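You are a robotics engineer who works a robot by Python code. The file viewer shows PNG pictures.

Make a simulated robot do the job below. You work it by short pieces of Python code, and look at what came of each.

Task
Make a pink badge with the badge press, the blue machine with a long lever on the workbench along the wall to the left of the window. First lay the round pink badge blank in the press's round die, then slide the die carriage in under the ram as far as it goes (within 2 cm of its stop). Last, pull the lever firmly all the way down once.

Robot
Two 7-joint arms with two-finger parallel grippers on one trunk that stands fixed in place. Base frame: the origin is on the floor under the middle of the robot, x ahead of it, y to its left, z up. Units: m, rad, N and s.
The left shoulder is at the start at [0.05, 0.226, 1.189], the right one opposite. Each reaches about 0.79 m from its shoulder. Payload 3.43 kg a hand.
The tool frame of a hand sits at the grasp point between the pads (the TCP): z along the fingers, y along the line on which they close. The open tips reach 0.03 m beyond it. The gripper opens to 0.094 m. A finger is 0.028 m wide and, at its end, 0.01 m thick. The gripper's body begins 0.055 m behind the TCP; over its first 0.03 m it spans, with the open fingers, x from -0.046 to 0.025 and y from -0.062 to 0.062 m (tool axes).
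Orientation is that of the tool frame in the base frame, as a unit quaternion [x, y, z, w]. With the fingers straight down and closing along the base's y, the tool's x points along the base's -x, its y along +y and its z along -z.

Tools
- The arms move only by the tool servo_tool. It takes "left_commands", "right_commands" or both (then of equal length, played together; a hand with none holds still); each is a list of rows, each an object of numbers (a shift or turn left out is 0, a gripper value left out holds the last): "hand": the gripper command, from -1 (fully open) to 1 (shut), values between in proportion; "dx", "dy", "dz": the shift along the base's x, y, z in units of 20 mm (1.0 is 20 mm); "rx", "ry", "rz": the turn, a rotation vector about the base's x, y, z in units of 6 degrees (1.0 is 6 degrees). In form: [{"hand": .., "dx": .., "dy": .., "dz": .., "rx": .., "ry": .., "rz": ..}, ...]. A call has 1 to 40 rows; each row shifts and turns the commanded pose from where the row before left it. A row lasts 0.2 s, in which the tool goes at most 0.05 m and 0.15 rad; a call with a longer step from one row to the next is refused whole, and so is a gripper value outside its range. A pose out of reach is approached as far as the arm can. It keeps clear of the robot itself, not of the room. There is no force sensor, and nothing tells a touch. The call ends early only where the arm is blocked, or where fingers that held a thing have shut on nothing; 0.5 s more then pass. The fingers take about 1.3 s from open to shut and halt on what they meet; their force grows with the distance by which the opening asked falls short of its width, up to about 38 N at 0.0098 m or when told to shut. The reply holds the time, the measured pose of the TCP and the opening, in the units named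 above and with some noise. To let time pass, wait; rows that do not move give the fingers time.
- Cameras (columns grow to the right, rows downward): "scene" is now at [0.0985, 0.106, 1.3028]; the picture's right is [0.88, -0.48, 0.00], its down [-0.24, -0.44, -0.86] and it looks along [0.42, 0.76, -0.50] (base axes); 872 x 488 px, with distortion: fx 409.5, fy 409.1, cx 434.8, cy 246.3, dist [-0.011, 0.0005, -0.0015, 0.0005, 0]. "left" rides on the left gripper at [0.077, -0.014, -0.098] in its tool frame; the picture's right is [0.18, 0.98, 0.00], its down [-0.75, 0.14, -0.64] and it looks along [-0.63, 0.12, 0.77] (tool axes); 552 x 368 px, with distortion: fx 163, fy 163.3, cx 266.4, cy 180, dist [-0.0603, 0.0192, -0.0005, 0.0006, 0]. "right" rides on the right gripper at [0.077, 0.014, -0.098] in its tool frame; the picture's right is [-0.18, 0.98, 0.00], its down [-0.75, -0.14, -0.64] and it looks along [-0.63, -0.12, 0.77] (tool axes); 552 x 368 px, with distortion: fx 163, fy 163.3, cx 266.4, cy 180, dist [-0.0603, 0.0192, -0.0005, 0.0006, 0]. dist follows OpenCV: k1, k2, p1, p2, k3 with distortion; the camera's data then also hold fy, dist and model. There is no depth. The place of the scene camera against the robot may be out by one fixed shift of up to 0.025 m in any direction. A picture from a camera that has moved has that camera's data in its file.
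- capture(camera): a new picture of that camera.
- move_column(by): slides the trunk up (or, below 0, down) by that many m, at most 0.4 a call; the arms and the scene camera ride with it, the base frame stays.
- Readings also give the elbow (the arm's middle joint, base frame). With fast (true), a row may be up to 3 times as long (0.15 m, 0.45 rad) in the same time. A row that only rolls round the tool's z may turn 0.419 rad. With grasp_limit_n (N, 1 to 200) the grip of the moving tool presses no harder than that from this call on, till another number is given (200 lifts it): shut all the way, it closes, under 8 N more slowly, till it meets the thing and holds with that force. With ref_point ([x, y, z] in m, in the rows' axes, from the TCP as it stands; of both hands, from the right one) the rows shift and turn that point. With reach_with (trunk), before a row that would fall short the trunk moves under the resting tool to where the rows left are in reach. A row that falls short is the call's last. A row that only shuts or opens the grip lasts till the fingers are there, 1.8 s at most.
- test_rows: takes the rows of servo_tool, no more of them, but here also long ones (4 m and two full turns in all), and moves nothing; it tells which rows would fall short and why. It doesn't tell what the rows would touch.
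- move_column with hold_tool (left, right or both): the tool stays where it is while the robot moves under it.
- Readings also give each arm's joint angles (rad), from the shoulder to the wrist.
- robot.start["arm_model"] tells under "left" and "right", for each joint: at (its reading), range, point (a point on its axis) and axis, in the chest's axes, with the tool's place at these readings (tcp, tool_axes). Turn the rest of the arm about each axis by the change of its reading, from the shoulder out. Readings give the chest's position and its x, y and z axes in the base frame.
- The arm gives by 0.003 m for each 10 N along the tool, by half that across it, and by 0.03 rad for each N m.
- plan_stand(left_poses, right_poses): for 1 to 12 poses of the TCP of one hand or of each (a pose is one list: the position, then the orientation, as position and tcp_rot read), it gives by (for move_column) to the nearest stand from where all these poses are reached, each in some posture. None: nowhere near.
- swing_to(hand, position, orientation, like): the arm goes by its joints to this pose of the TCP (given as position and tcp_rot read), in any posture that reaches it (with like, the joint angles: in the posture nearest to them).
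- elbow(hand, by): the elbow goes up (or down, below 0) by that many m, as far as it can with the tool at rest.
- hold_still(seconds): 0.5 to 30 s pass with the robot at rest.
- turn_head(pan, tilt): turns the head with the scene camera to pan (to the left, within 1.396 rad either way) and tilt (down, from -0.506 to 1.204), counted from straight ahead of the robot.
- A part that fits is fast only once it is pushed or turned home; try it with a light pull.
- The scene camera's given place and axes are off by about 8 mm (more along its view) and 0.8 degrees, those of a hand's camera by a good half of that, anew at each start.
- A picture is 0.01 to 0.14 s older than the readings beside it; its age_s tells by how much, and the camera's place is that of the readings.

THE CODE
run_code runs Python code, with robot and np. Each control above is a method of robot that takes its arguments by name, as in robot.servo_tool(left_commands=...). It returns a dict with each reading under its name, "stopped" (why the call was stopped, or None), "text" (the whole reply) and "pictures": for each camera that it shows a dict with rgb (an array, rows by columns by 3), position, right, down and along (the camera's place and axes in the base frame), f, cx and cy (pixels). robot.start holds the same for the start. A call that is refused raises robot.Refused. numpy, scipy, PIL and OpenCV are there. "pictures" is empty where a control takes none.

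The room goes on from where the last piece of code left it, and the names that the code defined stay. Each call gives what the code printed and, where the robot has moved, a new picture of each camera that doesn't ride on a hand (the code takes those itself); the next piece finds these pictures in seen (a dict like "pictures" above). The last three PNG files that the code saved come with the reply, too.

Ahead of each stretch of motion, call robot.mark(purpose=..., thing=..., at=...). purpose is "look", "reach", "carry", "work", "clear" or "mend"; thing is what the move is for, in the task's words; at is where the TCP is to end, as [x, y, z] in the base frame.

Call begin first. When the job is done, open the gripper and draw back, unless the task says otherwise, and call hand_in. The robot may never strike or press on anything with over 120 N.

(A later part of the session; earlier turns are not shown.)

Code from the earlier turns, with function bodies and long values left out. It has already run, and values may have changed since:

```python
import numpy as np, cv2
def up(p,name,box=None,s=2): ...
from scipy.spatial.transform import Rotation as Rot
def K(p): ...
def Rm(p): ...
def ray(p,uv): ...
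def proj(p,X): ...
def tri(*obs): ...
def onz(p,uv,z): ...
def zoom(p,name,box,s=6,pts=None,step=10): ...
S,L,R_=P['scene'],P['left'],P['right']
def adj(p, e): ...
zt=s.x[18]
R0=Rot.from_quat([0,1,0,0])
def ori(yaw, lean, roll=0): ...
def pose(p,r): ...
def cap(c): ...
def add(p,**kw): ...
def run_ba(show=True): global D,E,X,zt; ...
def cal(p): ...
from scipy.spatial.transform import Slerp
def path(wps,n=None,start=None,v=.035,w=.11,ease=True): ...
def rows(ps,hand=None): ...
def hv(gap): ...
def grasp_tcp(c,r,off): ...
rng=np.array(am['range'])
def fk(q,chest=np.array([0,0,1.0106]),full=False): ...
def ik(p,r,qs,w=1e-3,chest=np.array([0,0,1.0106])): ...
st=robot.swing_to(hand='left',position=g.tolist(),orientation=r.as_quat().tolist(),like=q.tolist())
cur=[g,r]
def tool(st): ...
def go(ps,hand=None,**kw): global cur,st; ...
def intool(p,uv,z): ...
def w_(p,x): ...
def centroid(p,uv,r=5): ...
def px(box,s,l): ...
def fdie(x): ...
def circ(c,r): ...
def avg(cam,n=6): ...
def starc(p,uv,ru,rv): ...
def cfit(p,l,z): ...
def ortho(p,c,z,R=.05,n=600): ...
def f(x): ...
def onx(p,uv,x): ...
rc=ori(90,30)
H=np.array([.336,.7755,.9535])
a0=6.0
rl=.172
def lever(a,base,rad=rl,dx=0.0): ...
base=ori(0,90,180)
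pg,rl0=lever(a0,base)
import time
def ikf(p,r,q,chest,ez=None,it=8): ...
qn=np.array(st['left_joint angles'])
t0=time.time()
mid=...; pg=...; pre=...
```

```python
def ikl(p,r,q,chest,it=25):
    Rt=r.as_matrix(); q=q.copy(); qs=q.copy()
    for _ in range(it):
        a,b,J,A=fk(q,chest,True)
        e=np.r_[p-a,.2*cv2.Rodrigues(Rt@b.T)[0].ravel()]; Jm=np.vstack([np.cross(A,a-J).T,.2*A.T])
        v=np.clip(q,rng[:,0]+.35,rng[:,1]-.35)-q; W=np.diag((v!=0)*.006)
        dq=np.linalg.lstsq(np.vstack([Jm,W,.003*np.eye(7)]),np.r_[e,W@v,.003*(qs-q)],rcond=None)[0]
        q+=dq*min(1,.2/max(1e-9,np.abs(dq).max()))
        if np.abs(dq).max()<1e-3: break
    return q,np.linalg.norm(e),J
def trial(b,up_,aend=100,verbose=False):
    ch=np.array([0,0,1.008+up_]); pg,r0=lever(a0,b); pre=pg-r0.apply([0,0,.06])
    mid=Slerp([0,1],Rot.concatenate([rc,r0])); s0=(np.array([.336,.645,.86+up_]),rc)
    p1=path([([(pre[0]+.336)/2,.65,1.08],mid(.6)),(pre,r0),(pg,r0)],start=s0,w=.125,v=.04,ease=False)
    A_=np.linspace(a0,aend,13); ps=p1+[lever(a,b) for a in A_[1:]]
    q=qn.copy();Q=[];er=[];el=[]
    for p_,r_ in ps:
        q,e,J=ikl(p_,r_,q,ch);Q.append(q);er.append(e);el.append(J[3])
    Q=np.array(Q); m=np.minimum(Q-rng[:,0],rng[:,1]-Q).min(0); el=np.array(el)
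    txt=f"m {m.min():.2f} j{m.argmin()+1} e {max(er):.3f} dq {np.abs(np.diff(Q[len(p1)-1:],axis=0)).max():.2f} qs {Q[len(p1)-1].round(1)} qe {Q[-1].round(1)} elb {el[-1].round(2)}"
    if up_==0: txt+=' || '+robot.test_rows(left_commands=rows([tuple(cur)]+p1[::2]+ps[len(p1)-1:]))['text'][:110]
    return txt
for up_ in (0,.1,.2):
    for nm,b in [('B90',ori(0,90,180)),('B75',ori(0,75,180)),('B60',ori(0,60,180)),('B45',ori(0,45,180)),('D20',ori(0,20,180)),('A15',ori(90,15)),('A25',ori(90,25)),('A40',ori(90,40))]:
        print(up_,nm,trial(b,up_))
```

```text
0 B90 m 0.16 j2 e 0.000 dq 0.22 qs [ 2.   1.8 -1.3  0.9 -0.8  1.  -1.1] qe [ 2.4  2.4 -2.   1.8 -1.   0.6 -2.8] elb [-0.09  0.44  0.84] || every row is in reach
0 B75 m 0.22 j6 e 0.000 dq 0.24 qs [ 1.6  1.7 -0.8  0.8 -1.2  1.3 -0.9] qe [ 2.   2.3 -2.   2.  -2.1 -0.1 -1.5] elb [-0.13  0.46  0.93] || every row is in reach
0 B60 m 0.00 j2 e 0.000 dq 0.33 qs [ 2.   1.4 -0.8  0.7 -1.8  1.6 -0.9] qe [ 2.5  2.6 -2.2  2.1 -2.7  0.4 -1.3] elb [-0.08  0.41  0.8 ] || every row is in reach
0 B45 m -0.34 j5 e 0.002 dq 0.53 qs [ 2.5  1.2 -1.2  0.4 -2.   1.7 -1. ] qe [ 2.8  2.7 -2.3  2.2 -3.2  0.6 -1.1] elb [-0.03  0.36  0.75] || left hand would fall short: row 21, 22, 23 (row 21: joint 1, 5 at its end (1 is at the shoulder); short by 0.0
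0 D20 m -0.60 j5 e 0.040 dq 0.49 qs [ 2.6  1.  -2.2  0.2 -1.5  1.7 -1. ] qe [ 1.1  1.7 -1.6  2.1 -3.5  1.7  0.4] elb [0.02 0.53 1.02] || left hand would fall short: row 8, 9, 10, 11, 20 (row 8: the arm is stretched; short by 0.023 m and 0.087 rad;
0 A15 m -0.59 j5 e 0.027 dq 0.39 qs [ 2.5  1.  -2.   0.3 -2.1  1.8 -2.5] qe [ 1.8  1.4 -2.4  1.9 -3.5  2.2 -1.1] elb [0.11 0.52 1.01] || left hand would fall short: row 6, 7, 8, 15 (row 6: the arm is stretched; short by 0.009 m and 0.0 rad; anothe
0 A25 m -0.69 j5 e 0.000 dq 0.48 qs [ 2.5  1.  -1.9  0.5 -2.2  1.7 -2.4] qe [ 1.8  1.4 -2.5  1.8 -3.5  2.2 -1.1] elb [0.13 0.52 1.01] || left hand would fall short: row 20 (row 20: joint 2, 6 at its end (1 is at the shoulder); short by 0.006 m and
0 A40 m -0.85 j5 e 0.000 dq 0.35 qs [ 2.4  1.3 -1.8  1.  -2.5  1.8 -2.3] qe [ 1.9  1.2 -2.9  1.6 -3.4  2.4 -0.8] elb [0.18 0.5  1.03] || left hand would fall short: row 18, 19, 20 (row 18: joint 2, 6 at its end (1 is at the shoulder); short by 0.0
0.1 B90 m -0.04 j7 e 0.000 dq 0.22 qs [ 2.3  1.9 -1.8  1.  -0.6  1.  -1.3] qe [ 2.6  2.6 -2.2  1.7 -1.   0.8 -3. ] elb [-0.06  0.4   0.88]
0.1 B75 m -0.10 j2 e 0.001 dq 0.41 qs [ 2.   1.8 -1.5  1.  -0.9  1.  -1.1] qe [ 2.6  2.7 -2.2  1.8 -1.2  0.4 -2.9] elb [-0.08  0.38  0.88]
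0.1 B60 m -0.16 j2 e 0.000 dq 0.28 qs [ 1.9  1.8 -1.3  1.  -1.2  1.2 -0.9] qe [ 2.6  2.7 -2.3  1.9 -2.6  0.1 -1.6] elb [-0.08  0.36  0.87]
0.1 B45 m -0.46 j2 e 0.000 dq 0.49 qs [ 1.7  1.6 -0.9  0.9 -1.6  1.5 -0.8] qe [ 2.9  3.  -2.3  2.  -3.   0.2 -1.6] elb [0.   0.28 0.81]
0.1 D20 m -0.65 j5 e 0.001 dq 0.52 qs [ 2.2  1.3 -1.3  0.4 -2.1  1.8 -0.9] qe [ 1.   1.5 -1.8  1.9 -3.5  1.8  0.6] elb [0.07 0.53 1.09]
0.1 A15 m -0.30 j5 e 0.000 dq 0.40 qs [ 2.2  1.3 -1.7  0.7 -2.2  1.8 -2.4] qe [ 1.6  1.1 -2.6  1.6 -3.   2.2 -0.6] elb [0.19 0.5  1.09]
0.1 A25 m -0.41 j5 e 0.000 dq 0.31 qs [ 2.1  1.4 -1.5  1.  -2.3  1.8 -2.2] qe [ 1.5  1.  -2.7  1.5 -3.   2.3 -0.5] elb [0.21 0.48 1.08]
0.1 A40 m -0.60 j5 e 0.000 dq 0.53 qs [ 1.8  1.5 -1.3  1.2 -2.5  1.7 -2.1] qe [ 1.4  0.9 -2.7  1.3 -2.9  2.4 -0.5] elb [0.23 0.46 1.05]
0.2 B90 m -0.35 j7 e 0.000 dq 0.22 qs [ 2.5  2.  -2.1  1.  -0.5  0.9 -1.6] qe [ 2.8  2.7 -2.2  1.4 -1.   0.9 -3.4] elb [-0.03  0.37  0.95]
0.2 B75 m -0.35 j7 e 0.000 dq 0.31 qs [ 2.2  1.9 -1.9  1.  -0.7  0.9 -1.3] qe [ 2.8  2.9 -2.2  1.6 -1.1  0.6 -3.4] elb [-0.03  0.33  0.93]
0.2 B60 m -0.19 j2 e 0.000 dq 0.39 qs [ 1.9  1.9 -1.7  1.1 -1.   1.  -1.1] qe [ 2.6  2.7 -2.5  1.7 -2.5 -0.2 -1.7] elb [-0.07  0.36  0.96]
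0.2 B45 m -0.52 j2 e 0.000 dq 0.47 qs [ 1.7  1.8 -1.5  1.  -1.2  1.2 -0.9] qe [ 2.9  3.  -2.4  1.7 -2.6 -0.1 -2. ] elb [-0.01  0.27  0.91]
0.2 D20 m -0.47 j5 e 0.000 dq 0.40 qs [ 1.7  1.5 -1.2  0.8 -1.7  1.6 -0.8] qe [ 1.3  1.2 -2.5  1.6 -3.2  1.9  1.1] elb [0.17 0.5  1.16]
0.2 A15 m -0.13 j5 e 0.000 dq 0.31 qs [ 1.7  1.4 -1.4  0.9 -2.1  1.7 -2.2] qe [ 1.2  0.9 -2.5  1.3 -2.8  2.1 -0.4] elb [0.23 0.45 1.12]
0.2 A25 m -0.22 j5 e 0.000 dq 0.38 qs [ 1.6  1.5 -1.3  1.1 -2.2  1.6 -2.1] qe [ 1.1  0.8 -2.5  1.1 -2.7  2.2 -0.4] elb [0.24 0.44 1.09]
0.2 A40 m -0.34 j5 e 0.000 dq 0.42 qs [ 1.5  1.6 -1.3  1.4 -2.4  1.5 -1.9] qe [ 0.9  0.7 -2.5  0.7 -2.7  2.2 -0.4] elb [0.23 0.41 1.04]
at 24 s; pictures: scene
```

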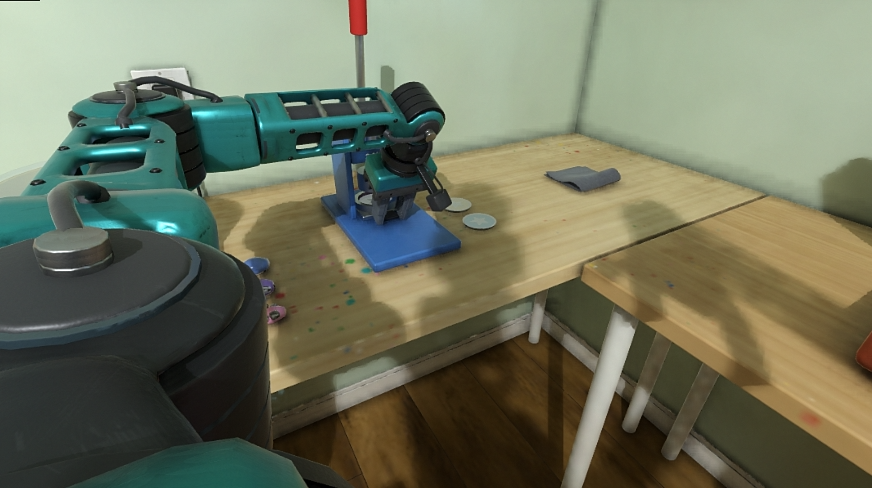

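```python
def lev2(a,lam=90,p0=0,p1=-20,rad=rl):
    u=np.clip((a-a0)/(60-a0),0,1); u=u*u*(3-2*u)
    return lever(a,ori(p0+(p1-p0)*u,lam,180),rad)
ch=np.array([0,0,1.008])
for lam in (80,90,100):
  for p1_ in (-15,-25):
    pg,r0=lev2(a0,lam); pre=pg-r0.apply([0,0,.06]); mid=Slerp([0,1],Rot.concatenate([rc,r0]))
    p1=path([([.335,.635,.875],mid(.03)),([.29,.64,1.03],mid(.6)),(pre,r0),(pg,r0)],w=.2,v=.06,ease=False)
    A_=np.arange(6,117,10.); ps=p1+[lev2(a,lam,0,p1_) for a in A_[1:]]
    print(lam,p1_,robot.test_rows(left_commands=rows(ps))['text'][:150],len(ps)-1)
    for ez in (None,0.):
        q=qn.copy()
        for i,(p_,r_) in enumerate(ps):
            q,e,J=ikf(p_,r_,q,ch,ez)
            if i-len(p1)+1 in (0,4,8,10): print('   ',ez,A_[i-len(p1)+1],q.round(2),J[3].round(2),J[5].round(2))
```

```text
80 -15 every row is in reach 26
    None 6.0 [ 1.98  1.69 -1.14  0.88 -1.13  1.21 -0.96] [0.03 0.53 1.01] [0.15 0.75 1.16]
    None 46.0 [ 1.97  2.   -1.35  1.54 -1.13  1.   -1.38] [-0.05  0.51  0.97] [0.15 0.66 1.13]
    None 86.0 [ 1.96  2.25 -1.68  1.97 -1.49  0.56 -1.78] [-0.11  0.47  0.94] [0.16 0.57 1.02]
    None 106.0 [ 1.98  2.3  -1.92  1.98 -1.69  0.28 -2.05] [-0.12  0.46  0.93] [0.16 0.57 0.94]
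    0.0 6.0 [ 1.99  1.69 -1.15  0.88 -1.14  1.21 -0.96] [0.03 0.53 1.01] [0.15 0.75 1.16]
    0.0 46.0 [ 1.63  2.04 -1.21  1.54 -0.91  0.87 -1.49] [-0.07  0.5   1.01] [0.15 0.66 1.13]
    0.0 86.0 [ 1.57  2.24 -1.54  1.97 -1.22  0.32 -1.9 ] [-0.12  0.48  1.01] [0.16 0.57 1.02]
    0.0 106.0 [ 1.54  2.22 -1.78  1.98 -1.29 -0.02 -2.25] [-0.12  0.48  1.01] [0.15 0.57 0.94]
80 -25 every row is in reach 26
    None 6.0 [ 1.98  1.69 -1.14  0.88 -1.13  1.21 -0.96] [0.03 0.53 1.01] [0.15 0.75 1.16]
    None 46.0 [ 1.95  1.91 -1.29  1.41 -1.11  1.2  -1.44] [-0.03  0.52  0.98] [0.16 0.67 1.14]
    None 86.0 [ 1.89  2.18 -1.57  1.94 -1.52  0.76 -1.71] [-0.1   0.49  0.96] [0.17 0.58 1.05]
    None 106.0 [ 1.88  2.25 -1.81  2.02 -1.93  0.46 -1.74] [-0.12  0.47  0.95] [0.17 0.56 0.97]
    0.0 6.0 [ 1.99  1.69 -1.15  0.88 -1.14  1.21 -0.96] [0.03 0.53 1.01] [0.15 0.75 1.16]
    0.0 46.0 [ 1.66  1.95 -1.15  1.41 -0.95  1.11 -1.51] [-0.05  0.51  1.01] [0.16 0.67 1.14]
    0.0 86.0 [ 1.59  2.19 -1.45  1.94 -1.38  0.58 -1.74] [-0.11  0.48  1.01] [0.17 0.58 1.05]
    0.0 106.0 [ 1.56  2.21 -1.68  2.02 -2.02  0.27 -1.51] [-0.12  0.48  1.01] [0.17 0.56 0.97]
90 -15 every row is in reach 27
    None 6.0 [ 2.09  1.76 -1.35  0.93 -0.88  1.07 -1.1 ] [0.02 0.53 0.99] [0.15 0.76 1.12]
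    None 46.0 [ 2.11  1.99 -1.47  1.44 -0.93  1.04 -1.58] [-0.04  0.51  0.96] [0.15 0.68 1.1 ]
    None 86.0 [ 2.13  2.23 -1.73  1.83 -1.2   0.76 -2.11] [-0.09  0.48  0.91] [0.15 0.61 1.01]
    None 106.0 [ 2.21  2.32 -1.92  1.86 -1.31  0.61 -2.48] [-0.1   0.46  0.89] [0.15 0.6  0.95]
    0.0 6.0 [ 1.75  1.78 -1.16  0.92 -0.7   1.02 -1.16] [0.   0.53 1.01] [0.15 0.76 1.12]
    0.0 46.0 [ 1.62  2.03 -1.28  1.44 -0.58  0.89 -1.78] [-0.07  0.51  1.01] [0.15 0.68 1.1 ]
    0.0 86.0 [ 1.57  2.21 -1.55  1.83 -0.64  0.48 -2.47] [-0.11  0.48  1.01] [0.15 0.61 1.01]
    0.0 106.0 [ 1.55  2.2  -1.74  1.86 -0.33  0.26 -3.2 ] [-0.11  0.48  1.01] [0.15 0.6  0.95]
90 -25 every row is in reach 27
    None 6.0 [ 2.09  1.76 -1.35  0.93 -0.88  1.07 -1.1 ] [0.02 0.53 0.99] [0.15 0.76 1.12]
    None 46.0 [ 2.08  1.9  -1.42  1.31 -0.94  1.24 -1.6 ] [-0.02  0.52  0.97] [0.16 0.7  1.12]
    None 86.0 [ 2.04  2.15 -1.63  1.8  -1.28  0.91 -1.98] [-0.08  0.49  0.94] [0.16 0.61 1.05]
    None 106.0 [ 2.03  2.24 -1.81  1.9  -1.49  0.66 -2.2 ] [-0.1   0.48  0.93] [0.16 0.59 0.98]
    0.0 6.0 [ 1.75  1.78 -1.16  0.92 -0.7   1.02 -1.16] [0.   0.53 1.01] [0.15 0.76 1.12]
    0.0 46.0 [ 1.65  1.94 -1.21  1.31 -0.69  1.12 -1.72] [-0.04  0.52  1.01] [0.16 0.7  1.12]
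    0.0 86.0 [ 1.59  2.16 -1.45  1.8  -0.97  0.68 -2.14] [-0.1   0.49  1.01] [0.16 0.61 1.05]
    0.0 106.0 [ 1.56  2.19 -1.65  1.9  -1.16  0.37 -2.35] [-0.11  0.48  1.01] [0.16 0.59 0.98]
100 -15 every row is in reach 27
    None 6.0 [ 2.23  1.8  -1.55  0.94 -0.63  0.98 -1.27] [0.01 0.53 0.98] [0.15 0.76 1.09]
    None 46.0 [ 2.24  1.97 -1.6   1.34 -0.75  1.11 -1.76] [-0.03  0.51  0.95] [0.15 0.7  1.08]
    None 86.0 [ 2.25  2.19 -1.77  1.69 -1.01  0.96 -2.3 ] [-0.07  0.49  0.9 ] [0.16 0.64 1.01]
    None 106.0 [ 2.29  2.27 -1.91  1.73 -1.15  0.85 -2.65] [-0.08  0.47  0.88] [0.16 0.63 0.96]
    0.0 6.0 [ 1.68  1.82 -1.27  0.94 -0.28  0.92 -1.42] [-0.01  0.52  1.01] [0.15 0.76 1.09]
    0.0 46.0 [ 1.61  2.   -1.35  1.34 -0.29  0.98 -2.02] [-0.06  0.51  1.01] [0.15 0.7  1.08]
    0.0 86.0 [ 1.57  2.15 -1.56  1.69 -0.4   0.7  -2.71] [-0.1   0.49  1.01] [0.16 0.64 1.01]
    0.0 106.0 [ 1.55  2.15 -1.71  1.73 -0.34  0.53 -3.18] [-0.1   0.49  1.01] [0.16 0.63 0.96]
100 -25 every row is in reach 27
    None 6.0 [ 2.23  1.8  -1.55  0.94 -0.63  0.98 -1.27] [0.01 0.53 0.98] [0.15 0.76 1.09]
    None 46.0 [ 2.22  1.88 -1.55  1.2  -0.76  1.3  -1.75] [-0.01  0.52  0.96] [0.16 0.72 1.1 ]
    None 86.0 [ 2.16  2.11 -1.69  1.66 -1.1   1.08 -2.17] [-0.06  0.5   0.93] [0.17 0.64 1.04]
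    None 106.0 [ 2.16  2.2  -1.82  1.76 -1.29  0.89 -2.42] [-0.08  0.48  0.91] [0.17 0.62 0.99]
    0.0 6.0 [ 1.68  1.82 -1.27  0.94 -0.28  0.92 -1.42] [-0.01  0.52  1.01] [0.15 0.76 1.09]
    0.0 46.0 [ 1.64  1.91 -1.28  1.2  -0.44  1.19 -1.91] [-0.03  0.52  1.01] [0.16 0.72 1.1 ]
    0.0 86.0 [ 1.59  2.11 -1.47  1.66 -0.7   0.84 -2.39] [-0.09  0.5   1.01] [0.17 0.64 1.04]
    0.0 106.0 [ 1.56  2.14 -1.62  1.76 -0.82  0.59 -2.68] [-0.1   0.49  1.01] [0.17 0.62 0.99]
at 24 s; pictures: scene
```

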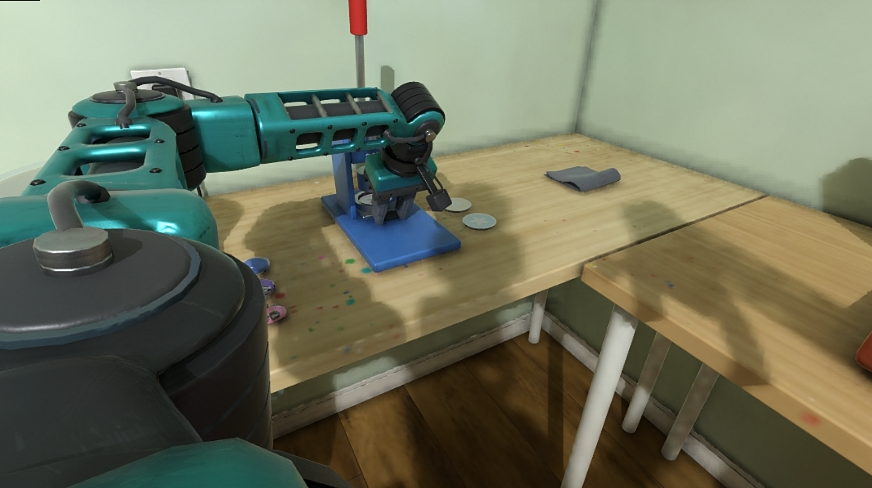

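```python
def boxpts(lo,hi,n=5):
    g=np.meshgrid(*[np.linspace(a,b,n) for a,b in zip(lo,hi)]); return np.c_[g[0].ravel(),g[1].ravel(),g[2].ravel()]
def handpts(gap):
    h=gap/2
    return np.vstack([boxpts([-.014,h,-.055],[.018,h+.018,.03]),boxpts([-.014,-h-.018,-.055],[.018,-h,.03]),boxpts([-.046,-.066,-.11],[.028,.066,-.055],7),boxpts([-.045,-.045,-.22],[.045,.045,-.11]),boxpts([.055,-.035,-.125],[.105,.007,-.08])])
def dbox(W,lo,hi): return np.linalg.norm(np.maximum(0,np.maximum(np.array(lo)-W,W-np.array(hi))),axis=1).min()
def dseg(W,a,b):
    t=np.clip((W-a)@(b-a)/((b-a)@(b-a)),0,1); return np.linalg.norm(W-a-t[:,None]*(b-a),axis=1).min()
LAM=82
def lv(a,rad=rl): return lev2(a,LAM,-4,-17,rad)
pg,r0=lv(a0); pre=pg-r0.apply([0,0,.05]); mid=Slerp([0,1],Rot.concatenate([rc,r0]))
psA=path([([.3355,.645,.862],mid(.02)),([.305,.635,.985],mid(.5)),([.277,.70,1.10],mid(.9)),(pre+[0,-.008,0],r0),(pg,r0)],w=.125,v=.035)
print(len(psA),robot.test_rows(left_commands=rows(psA))['text'])
q=qn.copy()
bowl=np.vstack([circ([-.051,.706,.945],.09),[[-.05,.598,.945]]])
for p_,r_ in psA:
    W=p_+r_.apply(handpts(.07)); q,e,J=ikf(p_,r_,q,ch)
    print(p_.round(3),'frame %.3f lever %.3f base %.3f bowl-axis %.3f'%(dbox(W,[.275,.718,.79],[.392,.805,.97]),dseg(W,H,lever(a0,R0,.207)[0])-.013,dbox(W,[.26,.568,.78],[.41,.845,.796]),dseg(bowl,J[3],J[5])),q.round(1))
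```

```text
24 every row is in reach
[0.336 0.674 0.831] frame 0.017 lever 0.090 base 0.001 bowl-axis 0.129 [ 1.4  1.7 -1.5  1.6 -2.1  1.5 -1.6]
[0.336 0.665 0.84 ] frame 0.026 lever 0.094 base 0.009 bowl-axis 0.128 [ 1.4  1.7 -1.4  1.6 -2.1  1.5 -1.6]
[0.336 0.648 0.857] frame 0.043 lever 0.104 base 0.025 bowl-axis 0.128 [ 1.4  1.7 -1.4  1.6 -2.1  1.6 -1.6]
[0.335 0.643 0.875] frame 0.047 lever 0.101 base 0.040 bowl-axis 0.126 [ 1.5  1.7 -1.4  1.6 -2.   1.6 -1.6]
[0.332 0.641 0.892] frame 0.047 lever 0.095 base 0.053 bowl-axis 0.123 [ 1.5  1.7 -1.3  1.6 -1.9  1.6 -1.6]
[0.33  0.639 0.906] frame 0.043 lever 0.087 base 0.066 bowl-axis 0.119 [ 1.6  1.7 -1.3  1.6 -1.8  1.6 -1.5]
[0.326 0.638 0.919] frame 0.043 lever 0.077 base 0.077 bowl-axis 0.115 [ 1.6  1.8 -1.3  1.6 -1.8  1.6 -1.5]
[0.322 0.637 0.932] frame 0.046 lever 0.067 base 0.089 bowl-axis 0.110 [ 1.6  1.8 -1.3  1.6 -1.7  1.6 -1.5]
[0.318 0.636 0.944] frame 0.046 lever 0.058 base 0.100 bowl-axis 0.106 [ 1.7  1.8 -1.3  1.6 -1.6  1.6 -1.4]
[0.314 0.635 0.956] frame 0.045 lever 0.053 base 0.109 bowl-axis 0.103 [ 1.7  1.8 -1.3  1.5 -1.5  1.6 -1.4]
[0.31  0.635 0.969] frame 0.044 lever 0.051 base 0.120 bowl-axis 0.100 [ 1.7  1.9 -1.2  1.5 -1.5  1.5 -1.4]
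[0.306 0.635 0.982] frame 0.043 lever 0.052 base 0.133 bowl-axis 0.098 [ 1.8  1.9 -1.2  1.5 -1.4  1.5 -1.3]
[0.302 0.636 0.997] frame 0.045 lever 0.055 base 0.148 bowl-axis 0.096 [ 1.8  1.9 -1.2  1.5 -1.3  1.5 -1.3]
[0.297 0.64  1.012] frame 0.049 lever 0.060 base 0.163 bowl-axis 0.095 [ 1.8  1.9 -1.2  1.5 -1.3  1.5 -1.2]
[0.292 0.646 1.027] frame 0.057 lever 0.062 base 0.180 bowl-axis 0.093 [ 1.8  1.9 -1.2  1.4 -1.2  1.5 -1.2]
[0.287 0.654 1.042] frame 0.066 lever 0.052 base 0.198 bowl-axis 0.091 [ 1.9  2.  -1.2  1.4 -1.2  1.5 -1.2]
[0.283 0.665 1.058] frame 0.077 lever 0.041 base 0.216 bowl-axis 0.089 [ 1.9  1.9 -1.2  1.3 -1.2  1.4 -1.1]
[0.279 0.677 1.073] frame 0.090 lever 0.029 base 0.236 bowl-axis 0.088 [ 1.9  1.9 -1.2  1.3 -1.1  1.4 -1.1]
[0.277 0.691 1.09 ] frame 0.105 lever 0.018 base 0.256 bowl-axis 0.088 [ 1.9  1.9 -1.1  1.2 -1.1  1.4 -1. ]
[0.277 0.708 1.107] frame 0.117 lever 0.005 base 0.275 bowl-axis 0.089 [ 2.   1.9 -1.1  1.1 -1.1  1.4 -1. ]
[0.282 0.743 1.128] frame 0.131 lever 0.011 base 0.292 bowl-axis 0.107 [ 2.   1.8 -1.   0.9 -1.1  1.4 -1. ]
[0.296 0.755 1.132] frame 0.127 lever 0.018 base 0.293 bowl-axis 0.113 [ 2.   1.7 -1.   0.8 -1.1  1.4 -1. ]
[0.321 0.757 1.128] frame 0.117 lever 0.021 base 0.288 bowl-axis 0.122 [ 2.   1.7 -1.1  0.8 -1.1  1.3 -1. ]
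[0.336 0.758 1.125] frame 0.112 lever 0.023 base 0.284 bowl-axis 0.126 [ 1.9  1.6 -1.1  0.8 -1.1  1.3 -1.1]
at 24 s; pictures: scene
```

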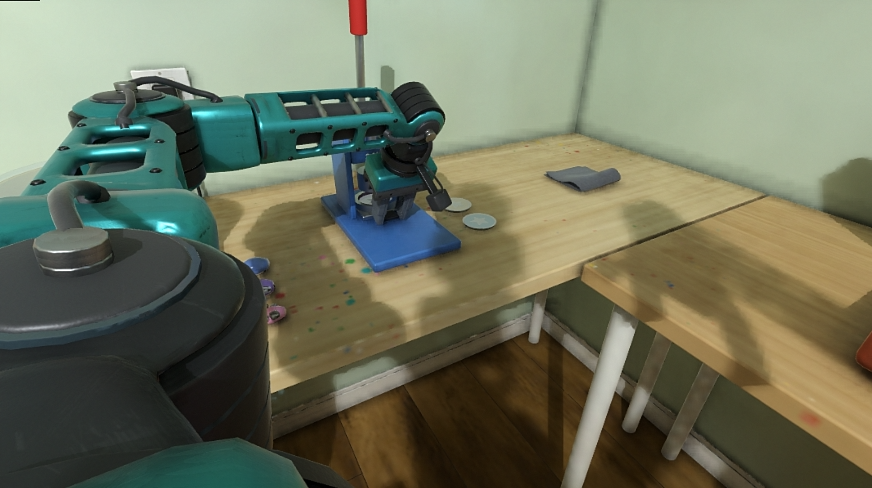

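```python
pre=pg-r0.apply([0,0,.06])
s0=(cur[0]+[0,-.003,0],rc)
psA=path([([.3355,.645,.862],mid(.02)),([.302,.635,1.0],mid(.5)),([.263,.705,1.115],mid(.92)),(pre,r0)],start=s0,w=.125,v=.035)
t=robot.test_rows(left_commands=rows([tuple(cur)]+psA))['text']; print(len(psA),t)
q=qn.copy(); dl=[];db=[]
for p_,r_ in psA:
    W=p_+r_.apply(handpts(.066)); q,e,J=ikf(p_,r_,q,ch); dl.append(dseg(W,H,lever(a0,R0,.207)[0])-.013); db.append(dseg(bowl,J[3],J[5]))
print(min(dl),min(db))
if 'every row' in t and min(dl)>.015 and min(db)>.08:
    robot.mark(purpose='clear',thing='die carriage',at=s0[0].round(3).tolist())
    go([tuple(cur),s0,s0],hand=hv(.046))
    robot.mark(purpose='reach',thing='lever',at=pg.round(3).tolist())
    go(psA,hand=[None]*4+[hv(.066)]*(len(psA)-5))
    L13,S13=avg('left',2),avg('scene',2)
    up(L13,'a.png')
    zoom(S13,'c.png',(290,0,480,280),4)
```

```text
22 every row is in reach
0.019026560522124217 0.08803333235328036
stopped None t 24.9 pos [0.337  0.6712 0.8323] err [0.0007 0.0001 0.0008] roterr [-0. -0.  0.] gap 0.0459
q [1.408, 1.653, -1.457, 1.562, -2.08, 1.484, -1.625] elbow [0.0444, 0.5296, 1.0121] chest [-0.0005, 0.0, 1.0079]
stopped None t 29.5 pos [0.2776 0.76   1.136 ] err [ 0.0009 -0.0008  0.0027] roterr [-0.09  0.24  0.02] gap 0.066
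q [1.988, 1.703, -0.941, 0.778, -1.194, 1.442, -1.031] elbow [0.0225, 0.5318, 1.0086] chest [-0.0004, 0.0005, 1.0092]
at 30 s; pictures: scene, a.png, c.png
```

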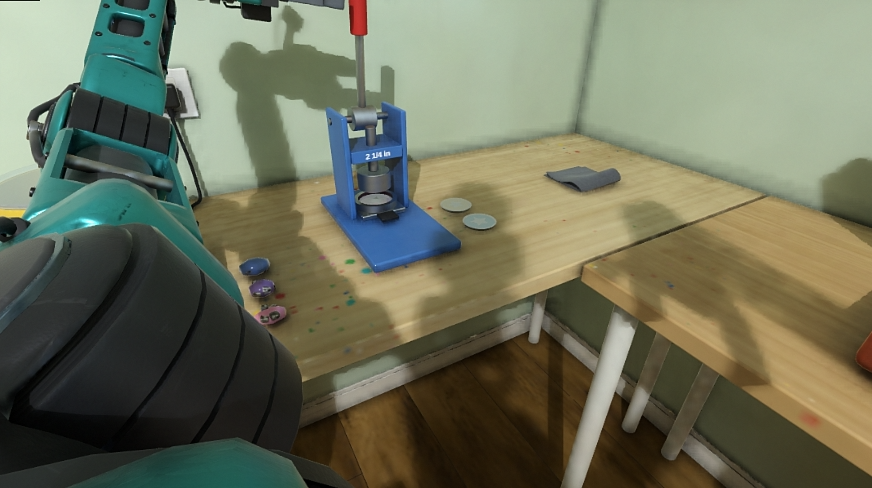

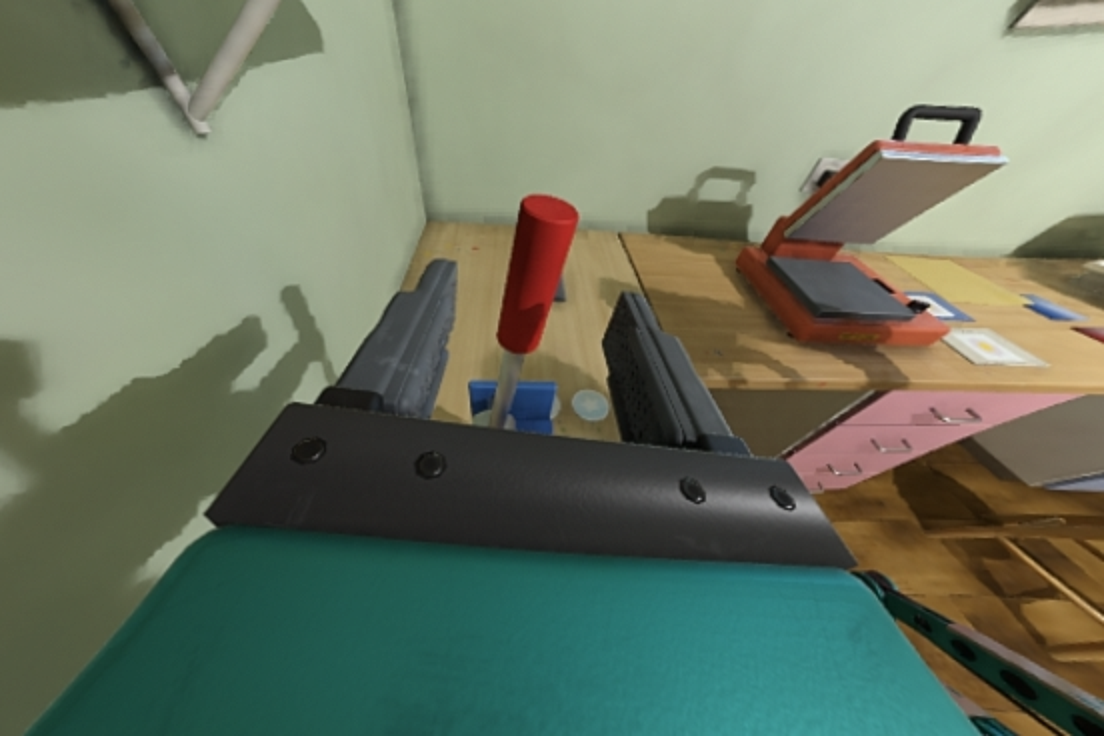

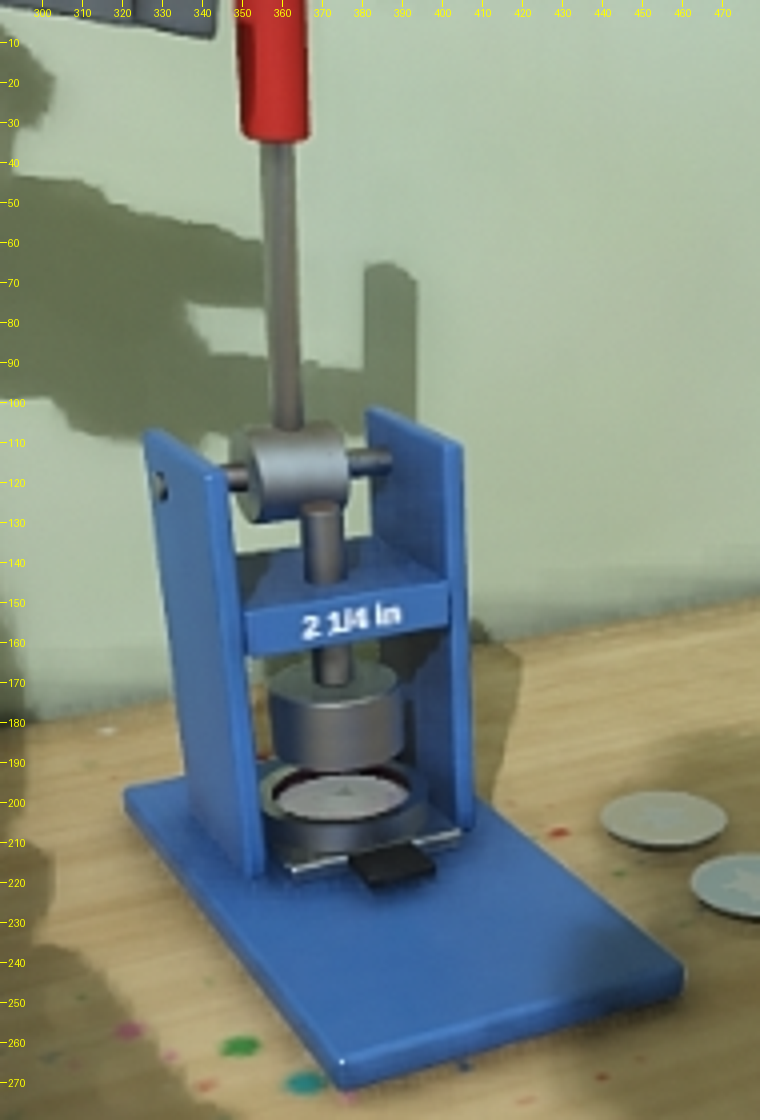

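```python
zoom(L13,'a.png',(215,85,325,225),8,pts=proj(cal(L13),[lever(a0,R0,r)[0] for r in (0,.05,.127,.172,.207)]+[X['sideRtopF'],X['sideRtopB']]),step=5)
print('top',tri((cal(L13),(274.3,104.3)),(cal(S),(366.2,104)),(cal(L),(443.8,202.8))))
print('carFL now',onz(cal(S13),(362.6,217.3),.8063),X['carFL'])
def redaxis(p,r0_,r1_):
    im=p['rgb'].astype(float); m=np.clip((im[...,0]/(im.sum(2)+1)-.42)/.25,0,1); o=[]
    for v in range(r0_,r1_):
        w=m[v,235:300]; o.append(((w*np.arange(235,300)).sum()/w.sum(),v))
    return o
o=redaxis(L13,115,168); Wl=np.array([onx(L13,uv,.3352) for uv in o]); k=np.polyfit(Wl[:,2],Wl[:,1],1)
print('angle',np.degrees(np.arctan(-k[0])),'y at 1.125',np.polyval(k,1.125),'y at hub',np.polyval(k,.9535))
```

```text
top (array([0.3344, 0.7538, 1.1598]), [[-0.2, 0.4], [-0.8, -0.4], [-0.8, 0.2]])
carFL now [0.2942 0.7007 0.8063] [0.29486238 0.60242056 0.80631932]
angle 7.026951447369524 y at 1.125 0.7573800033584336 y at hub 0.7785194486476674
at 30 s; pictures: a.png
```

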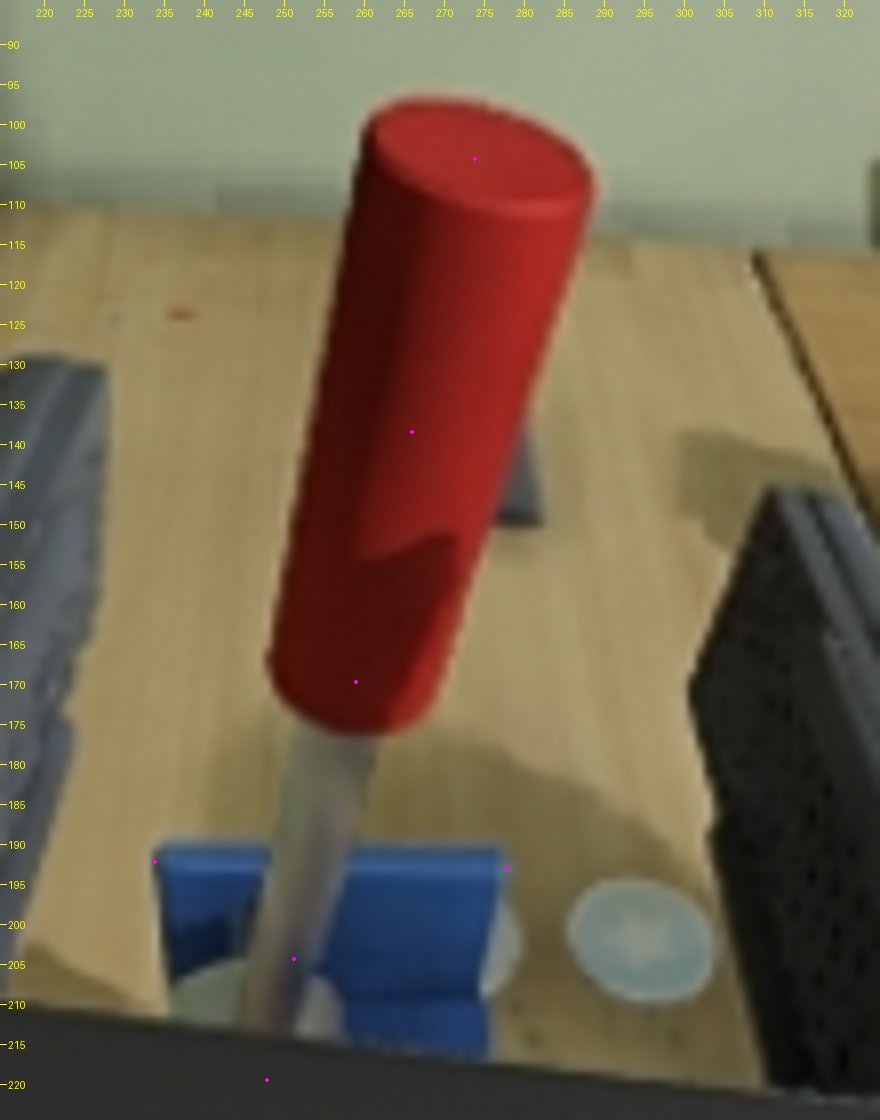

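```python
H=np.array([.336,.7765,.953]); a0=6.3
pg,r0=lv(a0)
go(path([(pg,r0)],n=5),hand=[None,None,None,hv(.055),hv(.045)])
go([tuple(cur),tuple(cur)],hand=1,grasp_limit_n=20)
L14,S14=avg('left',2),avg('scene',2)
zoom(L14,'a.png',(170,90,370,250),5)
zoom(S14,'c.png',(290,0,480,280),4)
```

```text
stopped None t 31.0 pos [0.3353 0.7589 1.1252] err [-0.0007  0.0013  0.0012] roterr [ 0.09  0.15 -0.02] gap 0.0537
q [1.929, 1.642, -1.061, 0.757, -1.077, 1.293, -1.072] elbow [0.0452, 0.5279, 1.0146] chest [-0.0004, 0.0005, 1.0093]
stopped None t 32.3 pos [0.3354 0.759  1.1253] err [-0.0006  0.0014  0.0013] roterr [ 0.42  0.14 -0.04] gap 0.0301
q [1.929, 1.642, -1.061, 0.757, -1.075, 1.292, -1.077] elbow [0.0452, 0.5279, 1.0146] chest [-0.0004, 0.0005, 1.0093]
at 32 s; pictures: scene, a.png, c.png
```

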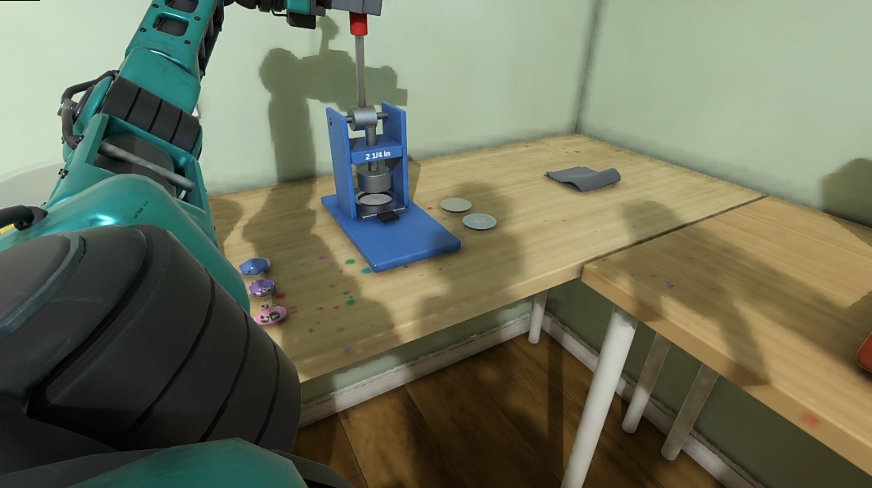

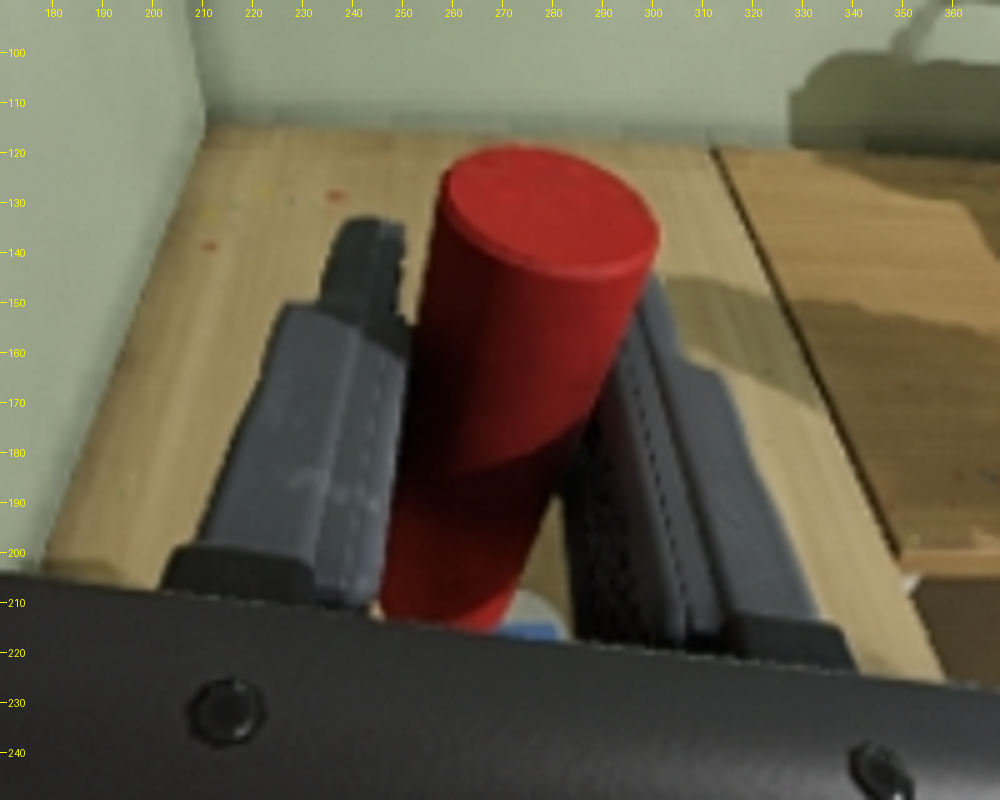

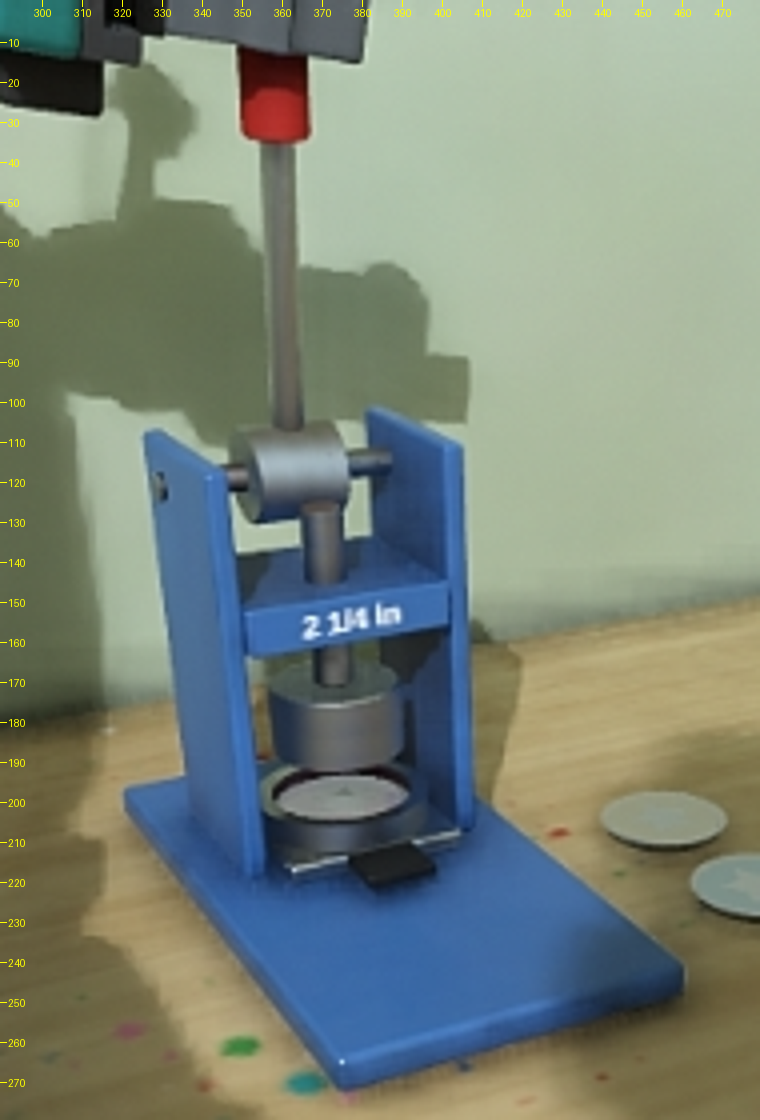

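```python
def lstate(a):
    tp,tr=tool(st); d=tp-H; am_=np.degrees(np.arctan2(-d[1],d[2]))
    print('cmd %.1f meas %.1f lag_mm %.1f radius %.4f x %.4f'%(a,am_,np.radians(a-am_)*rl*1000,np.hypot(d[1],d[2]),tp[0])); return am_
robot.mark(purpose='work',thing='lever',at=lv(90)[0].round(3).tolist())
A_=[a0,8.5,12,17,22.5,28,33.5,39,44,48,50]
go([lv(a) for a in A_]); acur=50; lstate(acur)
L15,S15=avg('left',2),avg('scene',4)
zoom(L15,'a.png',(170,90,370,250),5)
zoom(S15,'c.png',(290,30,480,250),5)
```

```text
stopped None t 34.7 pos [0.3339 0.6473 1.0667] err [-0.0021  0.0026  0.0031] roterr [-0.33 -0.67  0.6 ] gap 0.03
q [1.913, 2.005, -1.337, 1.527, -1.058, 1.007, -1.496] elbow [-0.0553, 0.51, 0.9756] chest [-0.0003, -0.0, 1.0079]
cmd 50.0 meas 48.7 lag_mm 4.0 radius 0.1721 x 0.3339
at 35 s; pictures: scene, a.png, c.png
```

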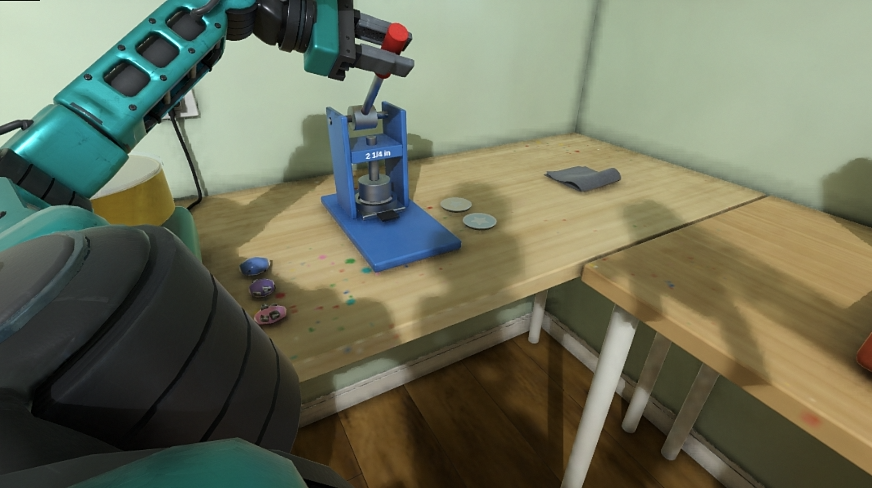

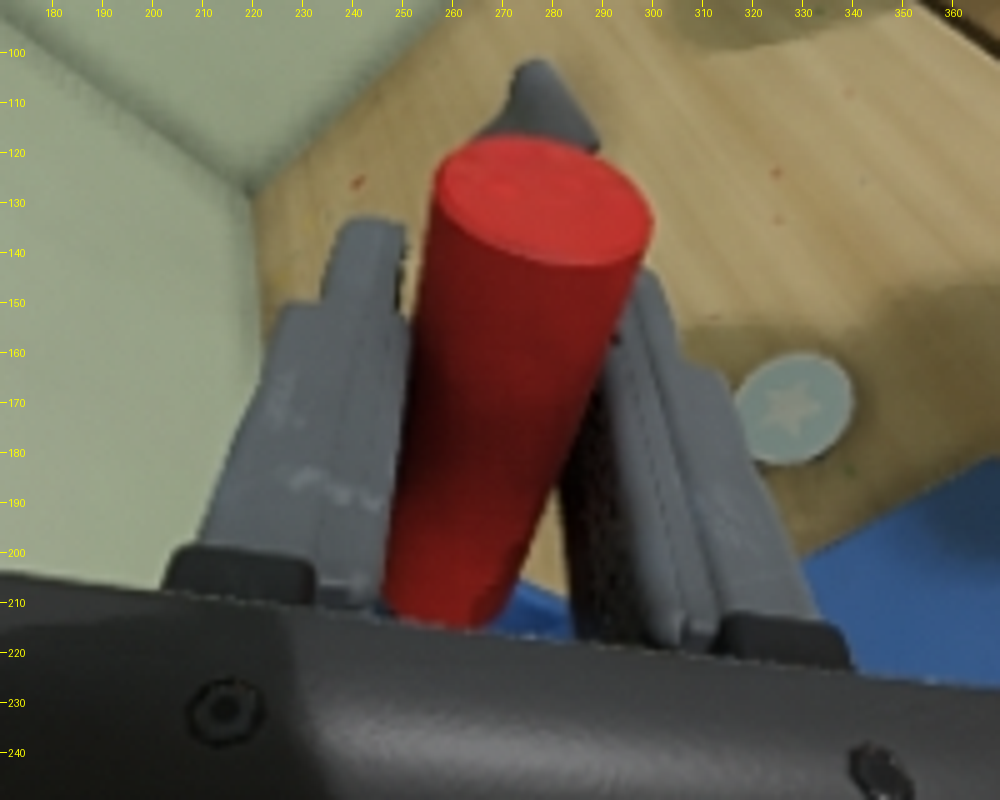

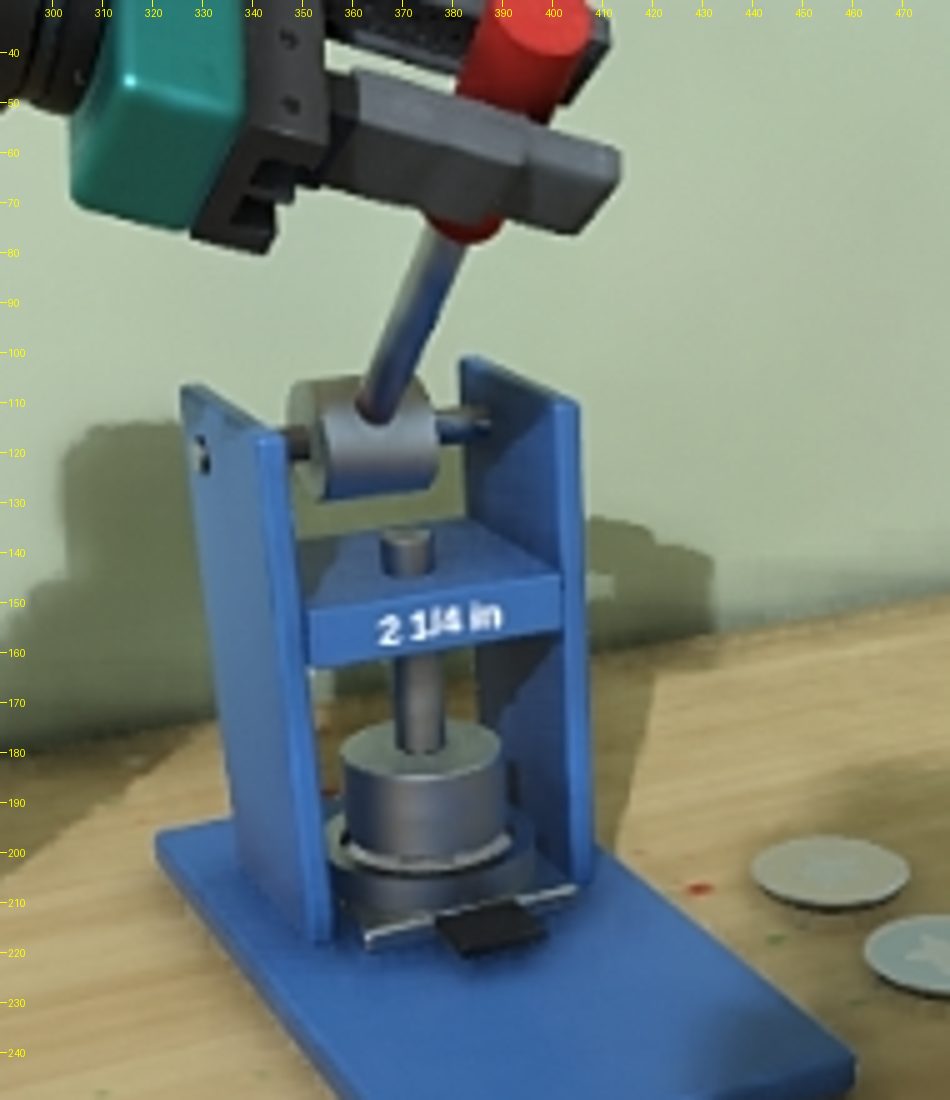

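```python
def ony(p,uv,y):
    o,d=ray(cal(p),uv); return (o+d*(y-o[1])/d[1]).round(4)
print('rod top',ony(S14,(370,126),.742),ony(S15,(370.8,136),.742))
print('ram bottom',ony(S14,(375,192),.715),ony(S15,(376,201.3),.715))
A_=[50,52.5,56.5,60.5,64.5,68,70]
go([lv(a) for a in A_],hand=1,grasp_limit_n=200); acur=70; lstate(acur)
L16,S16=avg('left',2),avg('scene',4)
zoom(L16,'a.png',(170,90,370,250),5)
zoom(S16,'c.png',(290,30,480,250),5)
```

```text
rod top [0.3349 0.742  0.9458] [0.3347 0.742  0.9282]
ram bottom [0.3251 0.715  0.841 ] [0.3254 0.715  0.8225]
stopped None t 36.3 pos [0.3349 0.618  1.0165] err [-0.0011  0.0031  0.0047] roterr [-0.55 -1.01  0.57] gap 0.0299
q [1.925, 2.145, -1.484, 1.796, -1.223, 0.798, -1.676] elbow [-0.0891, 0.494, 0.9561] chest [-0.0005, -0.0004, 1.0075]
cmd 70.0 meas 68.2 lag_mm 5.5 radius 0.1707 x 0.3349
at 36 s; pictures: scene, a.png, c.png
```

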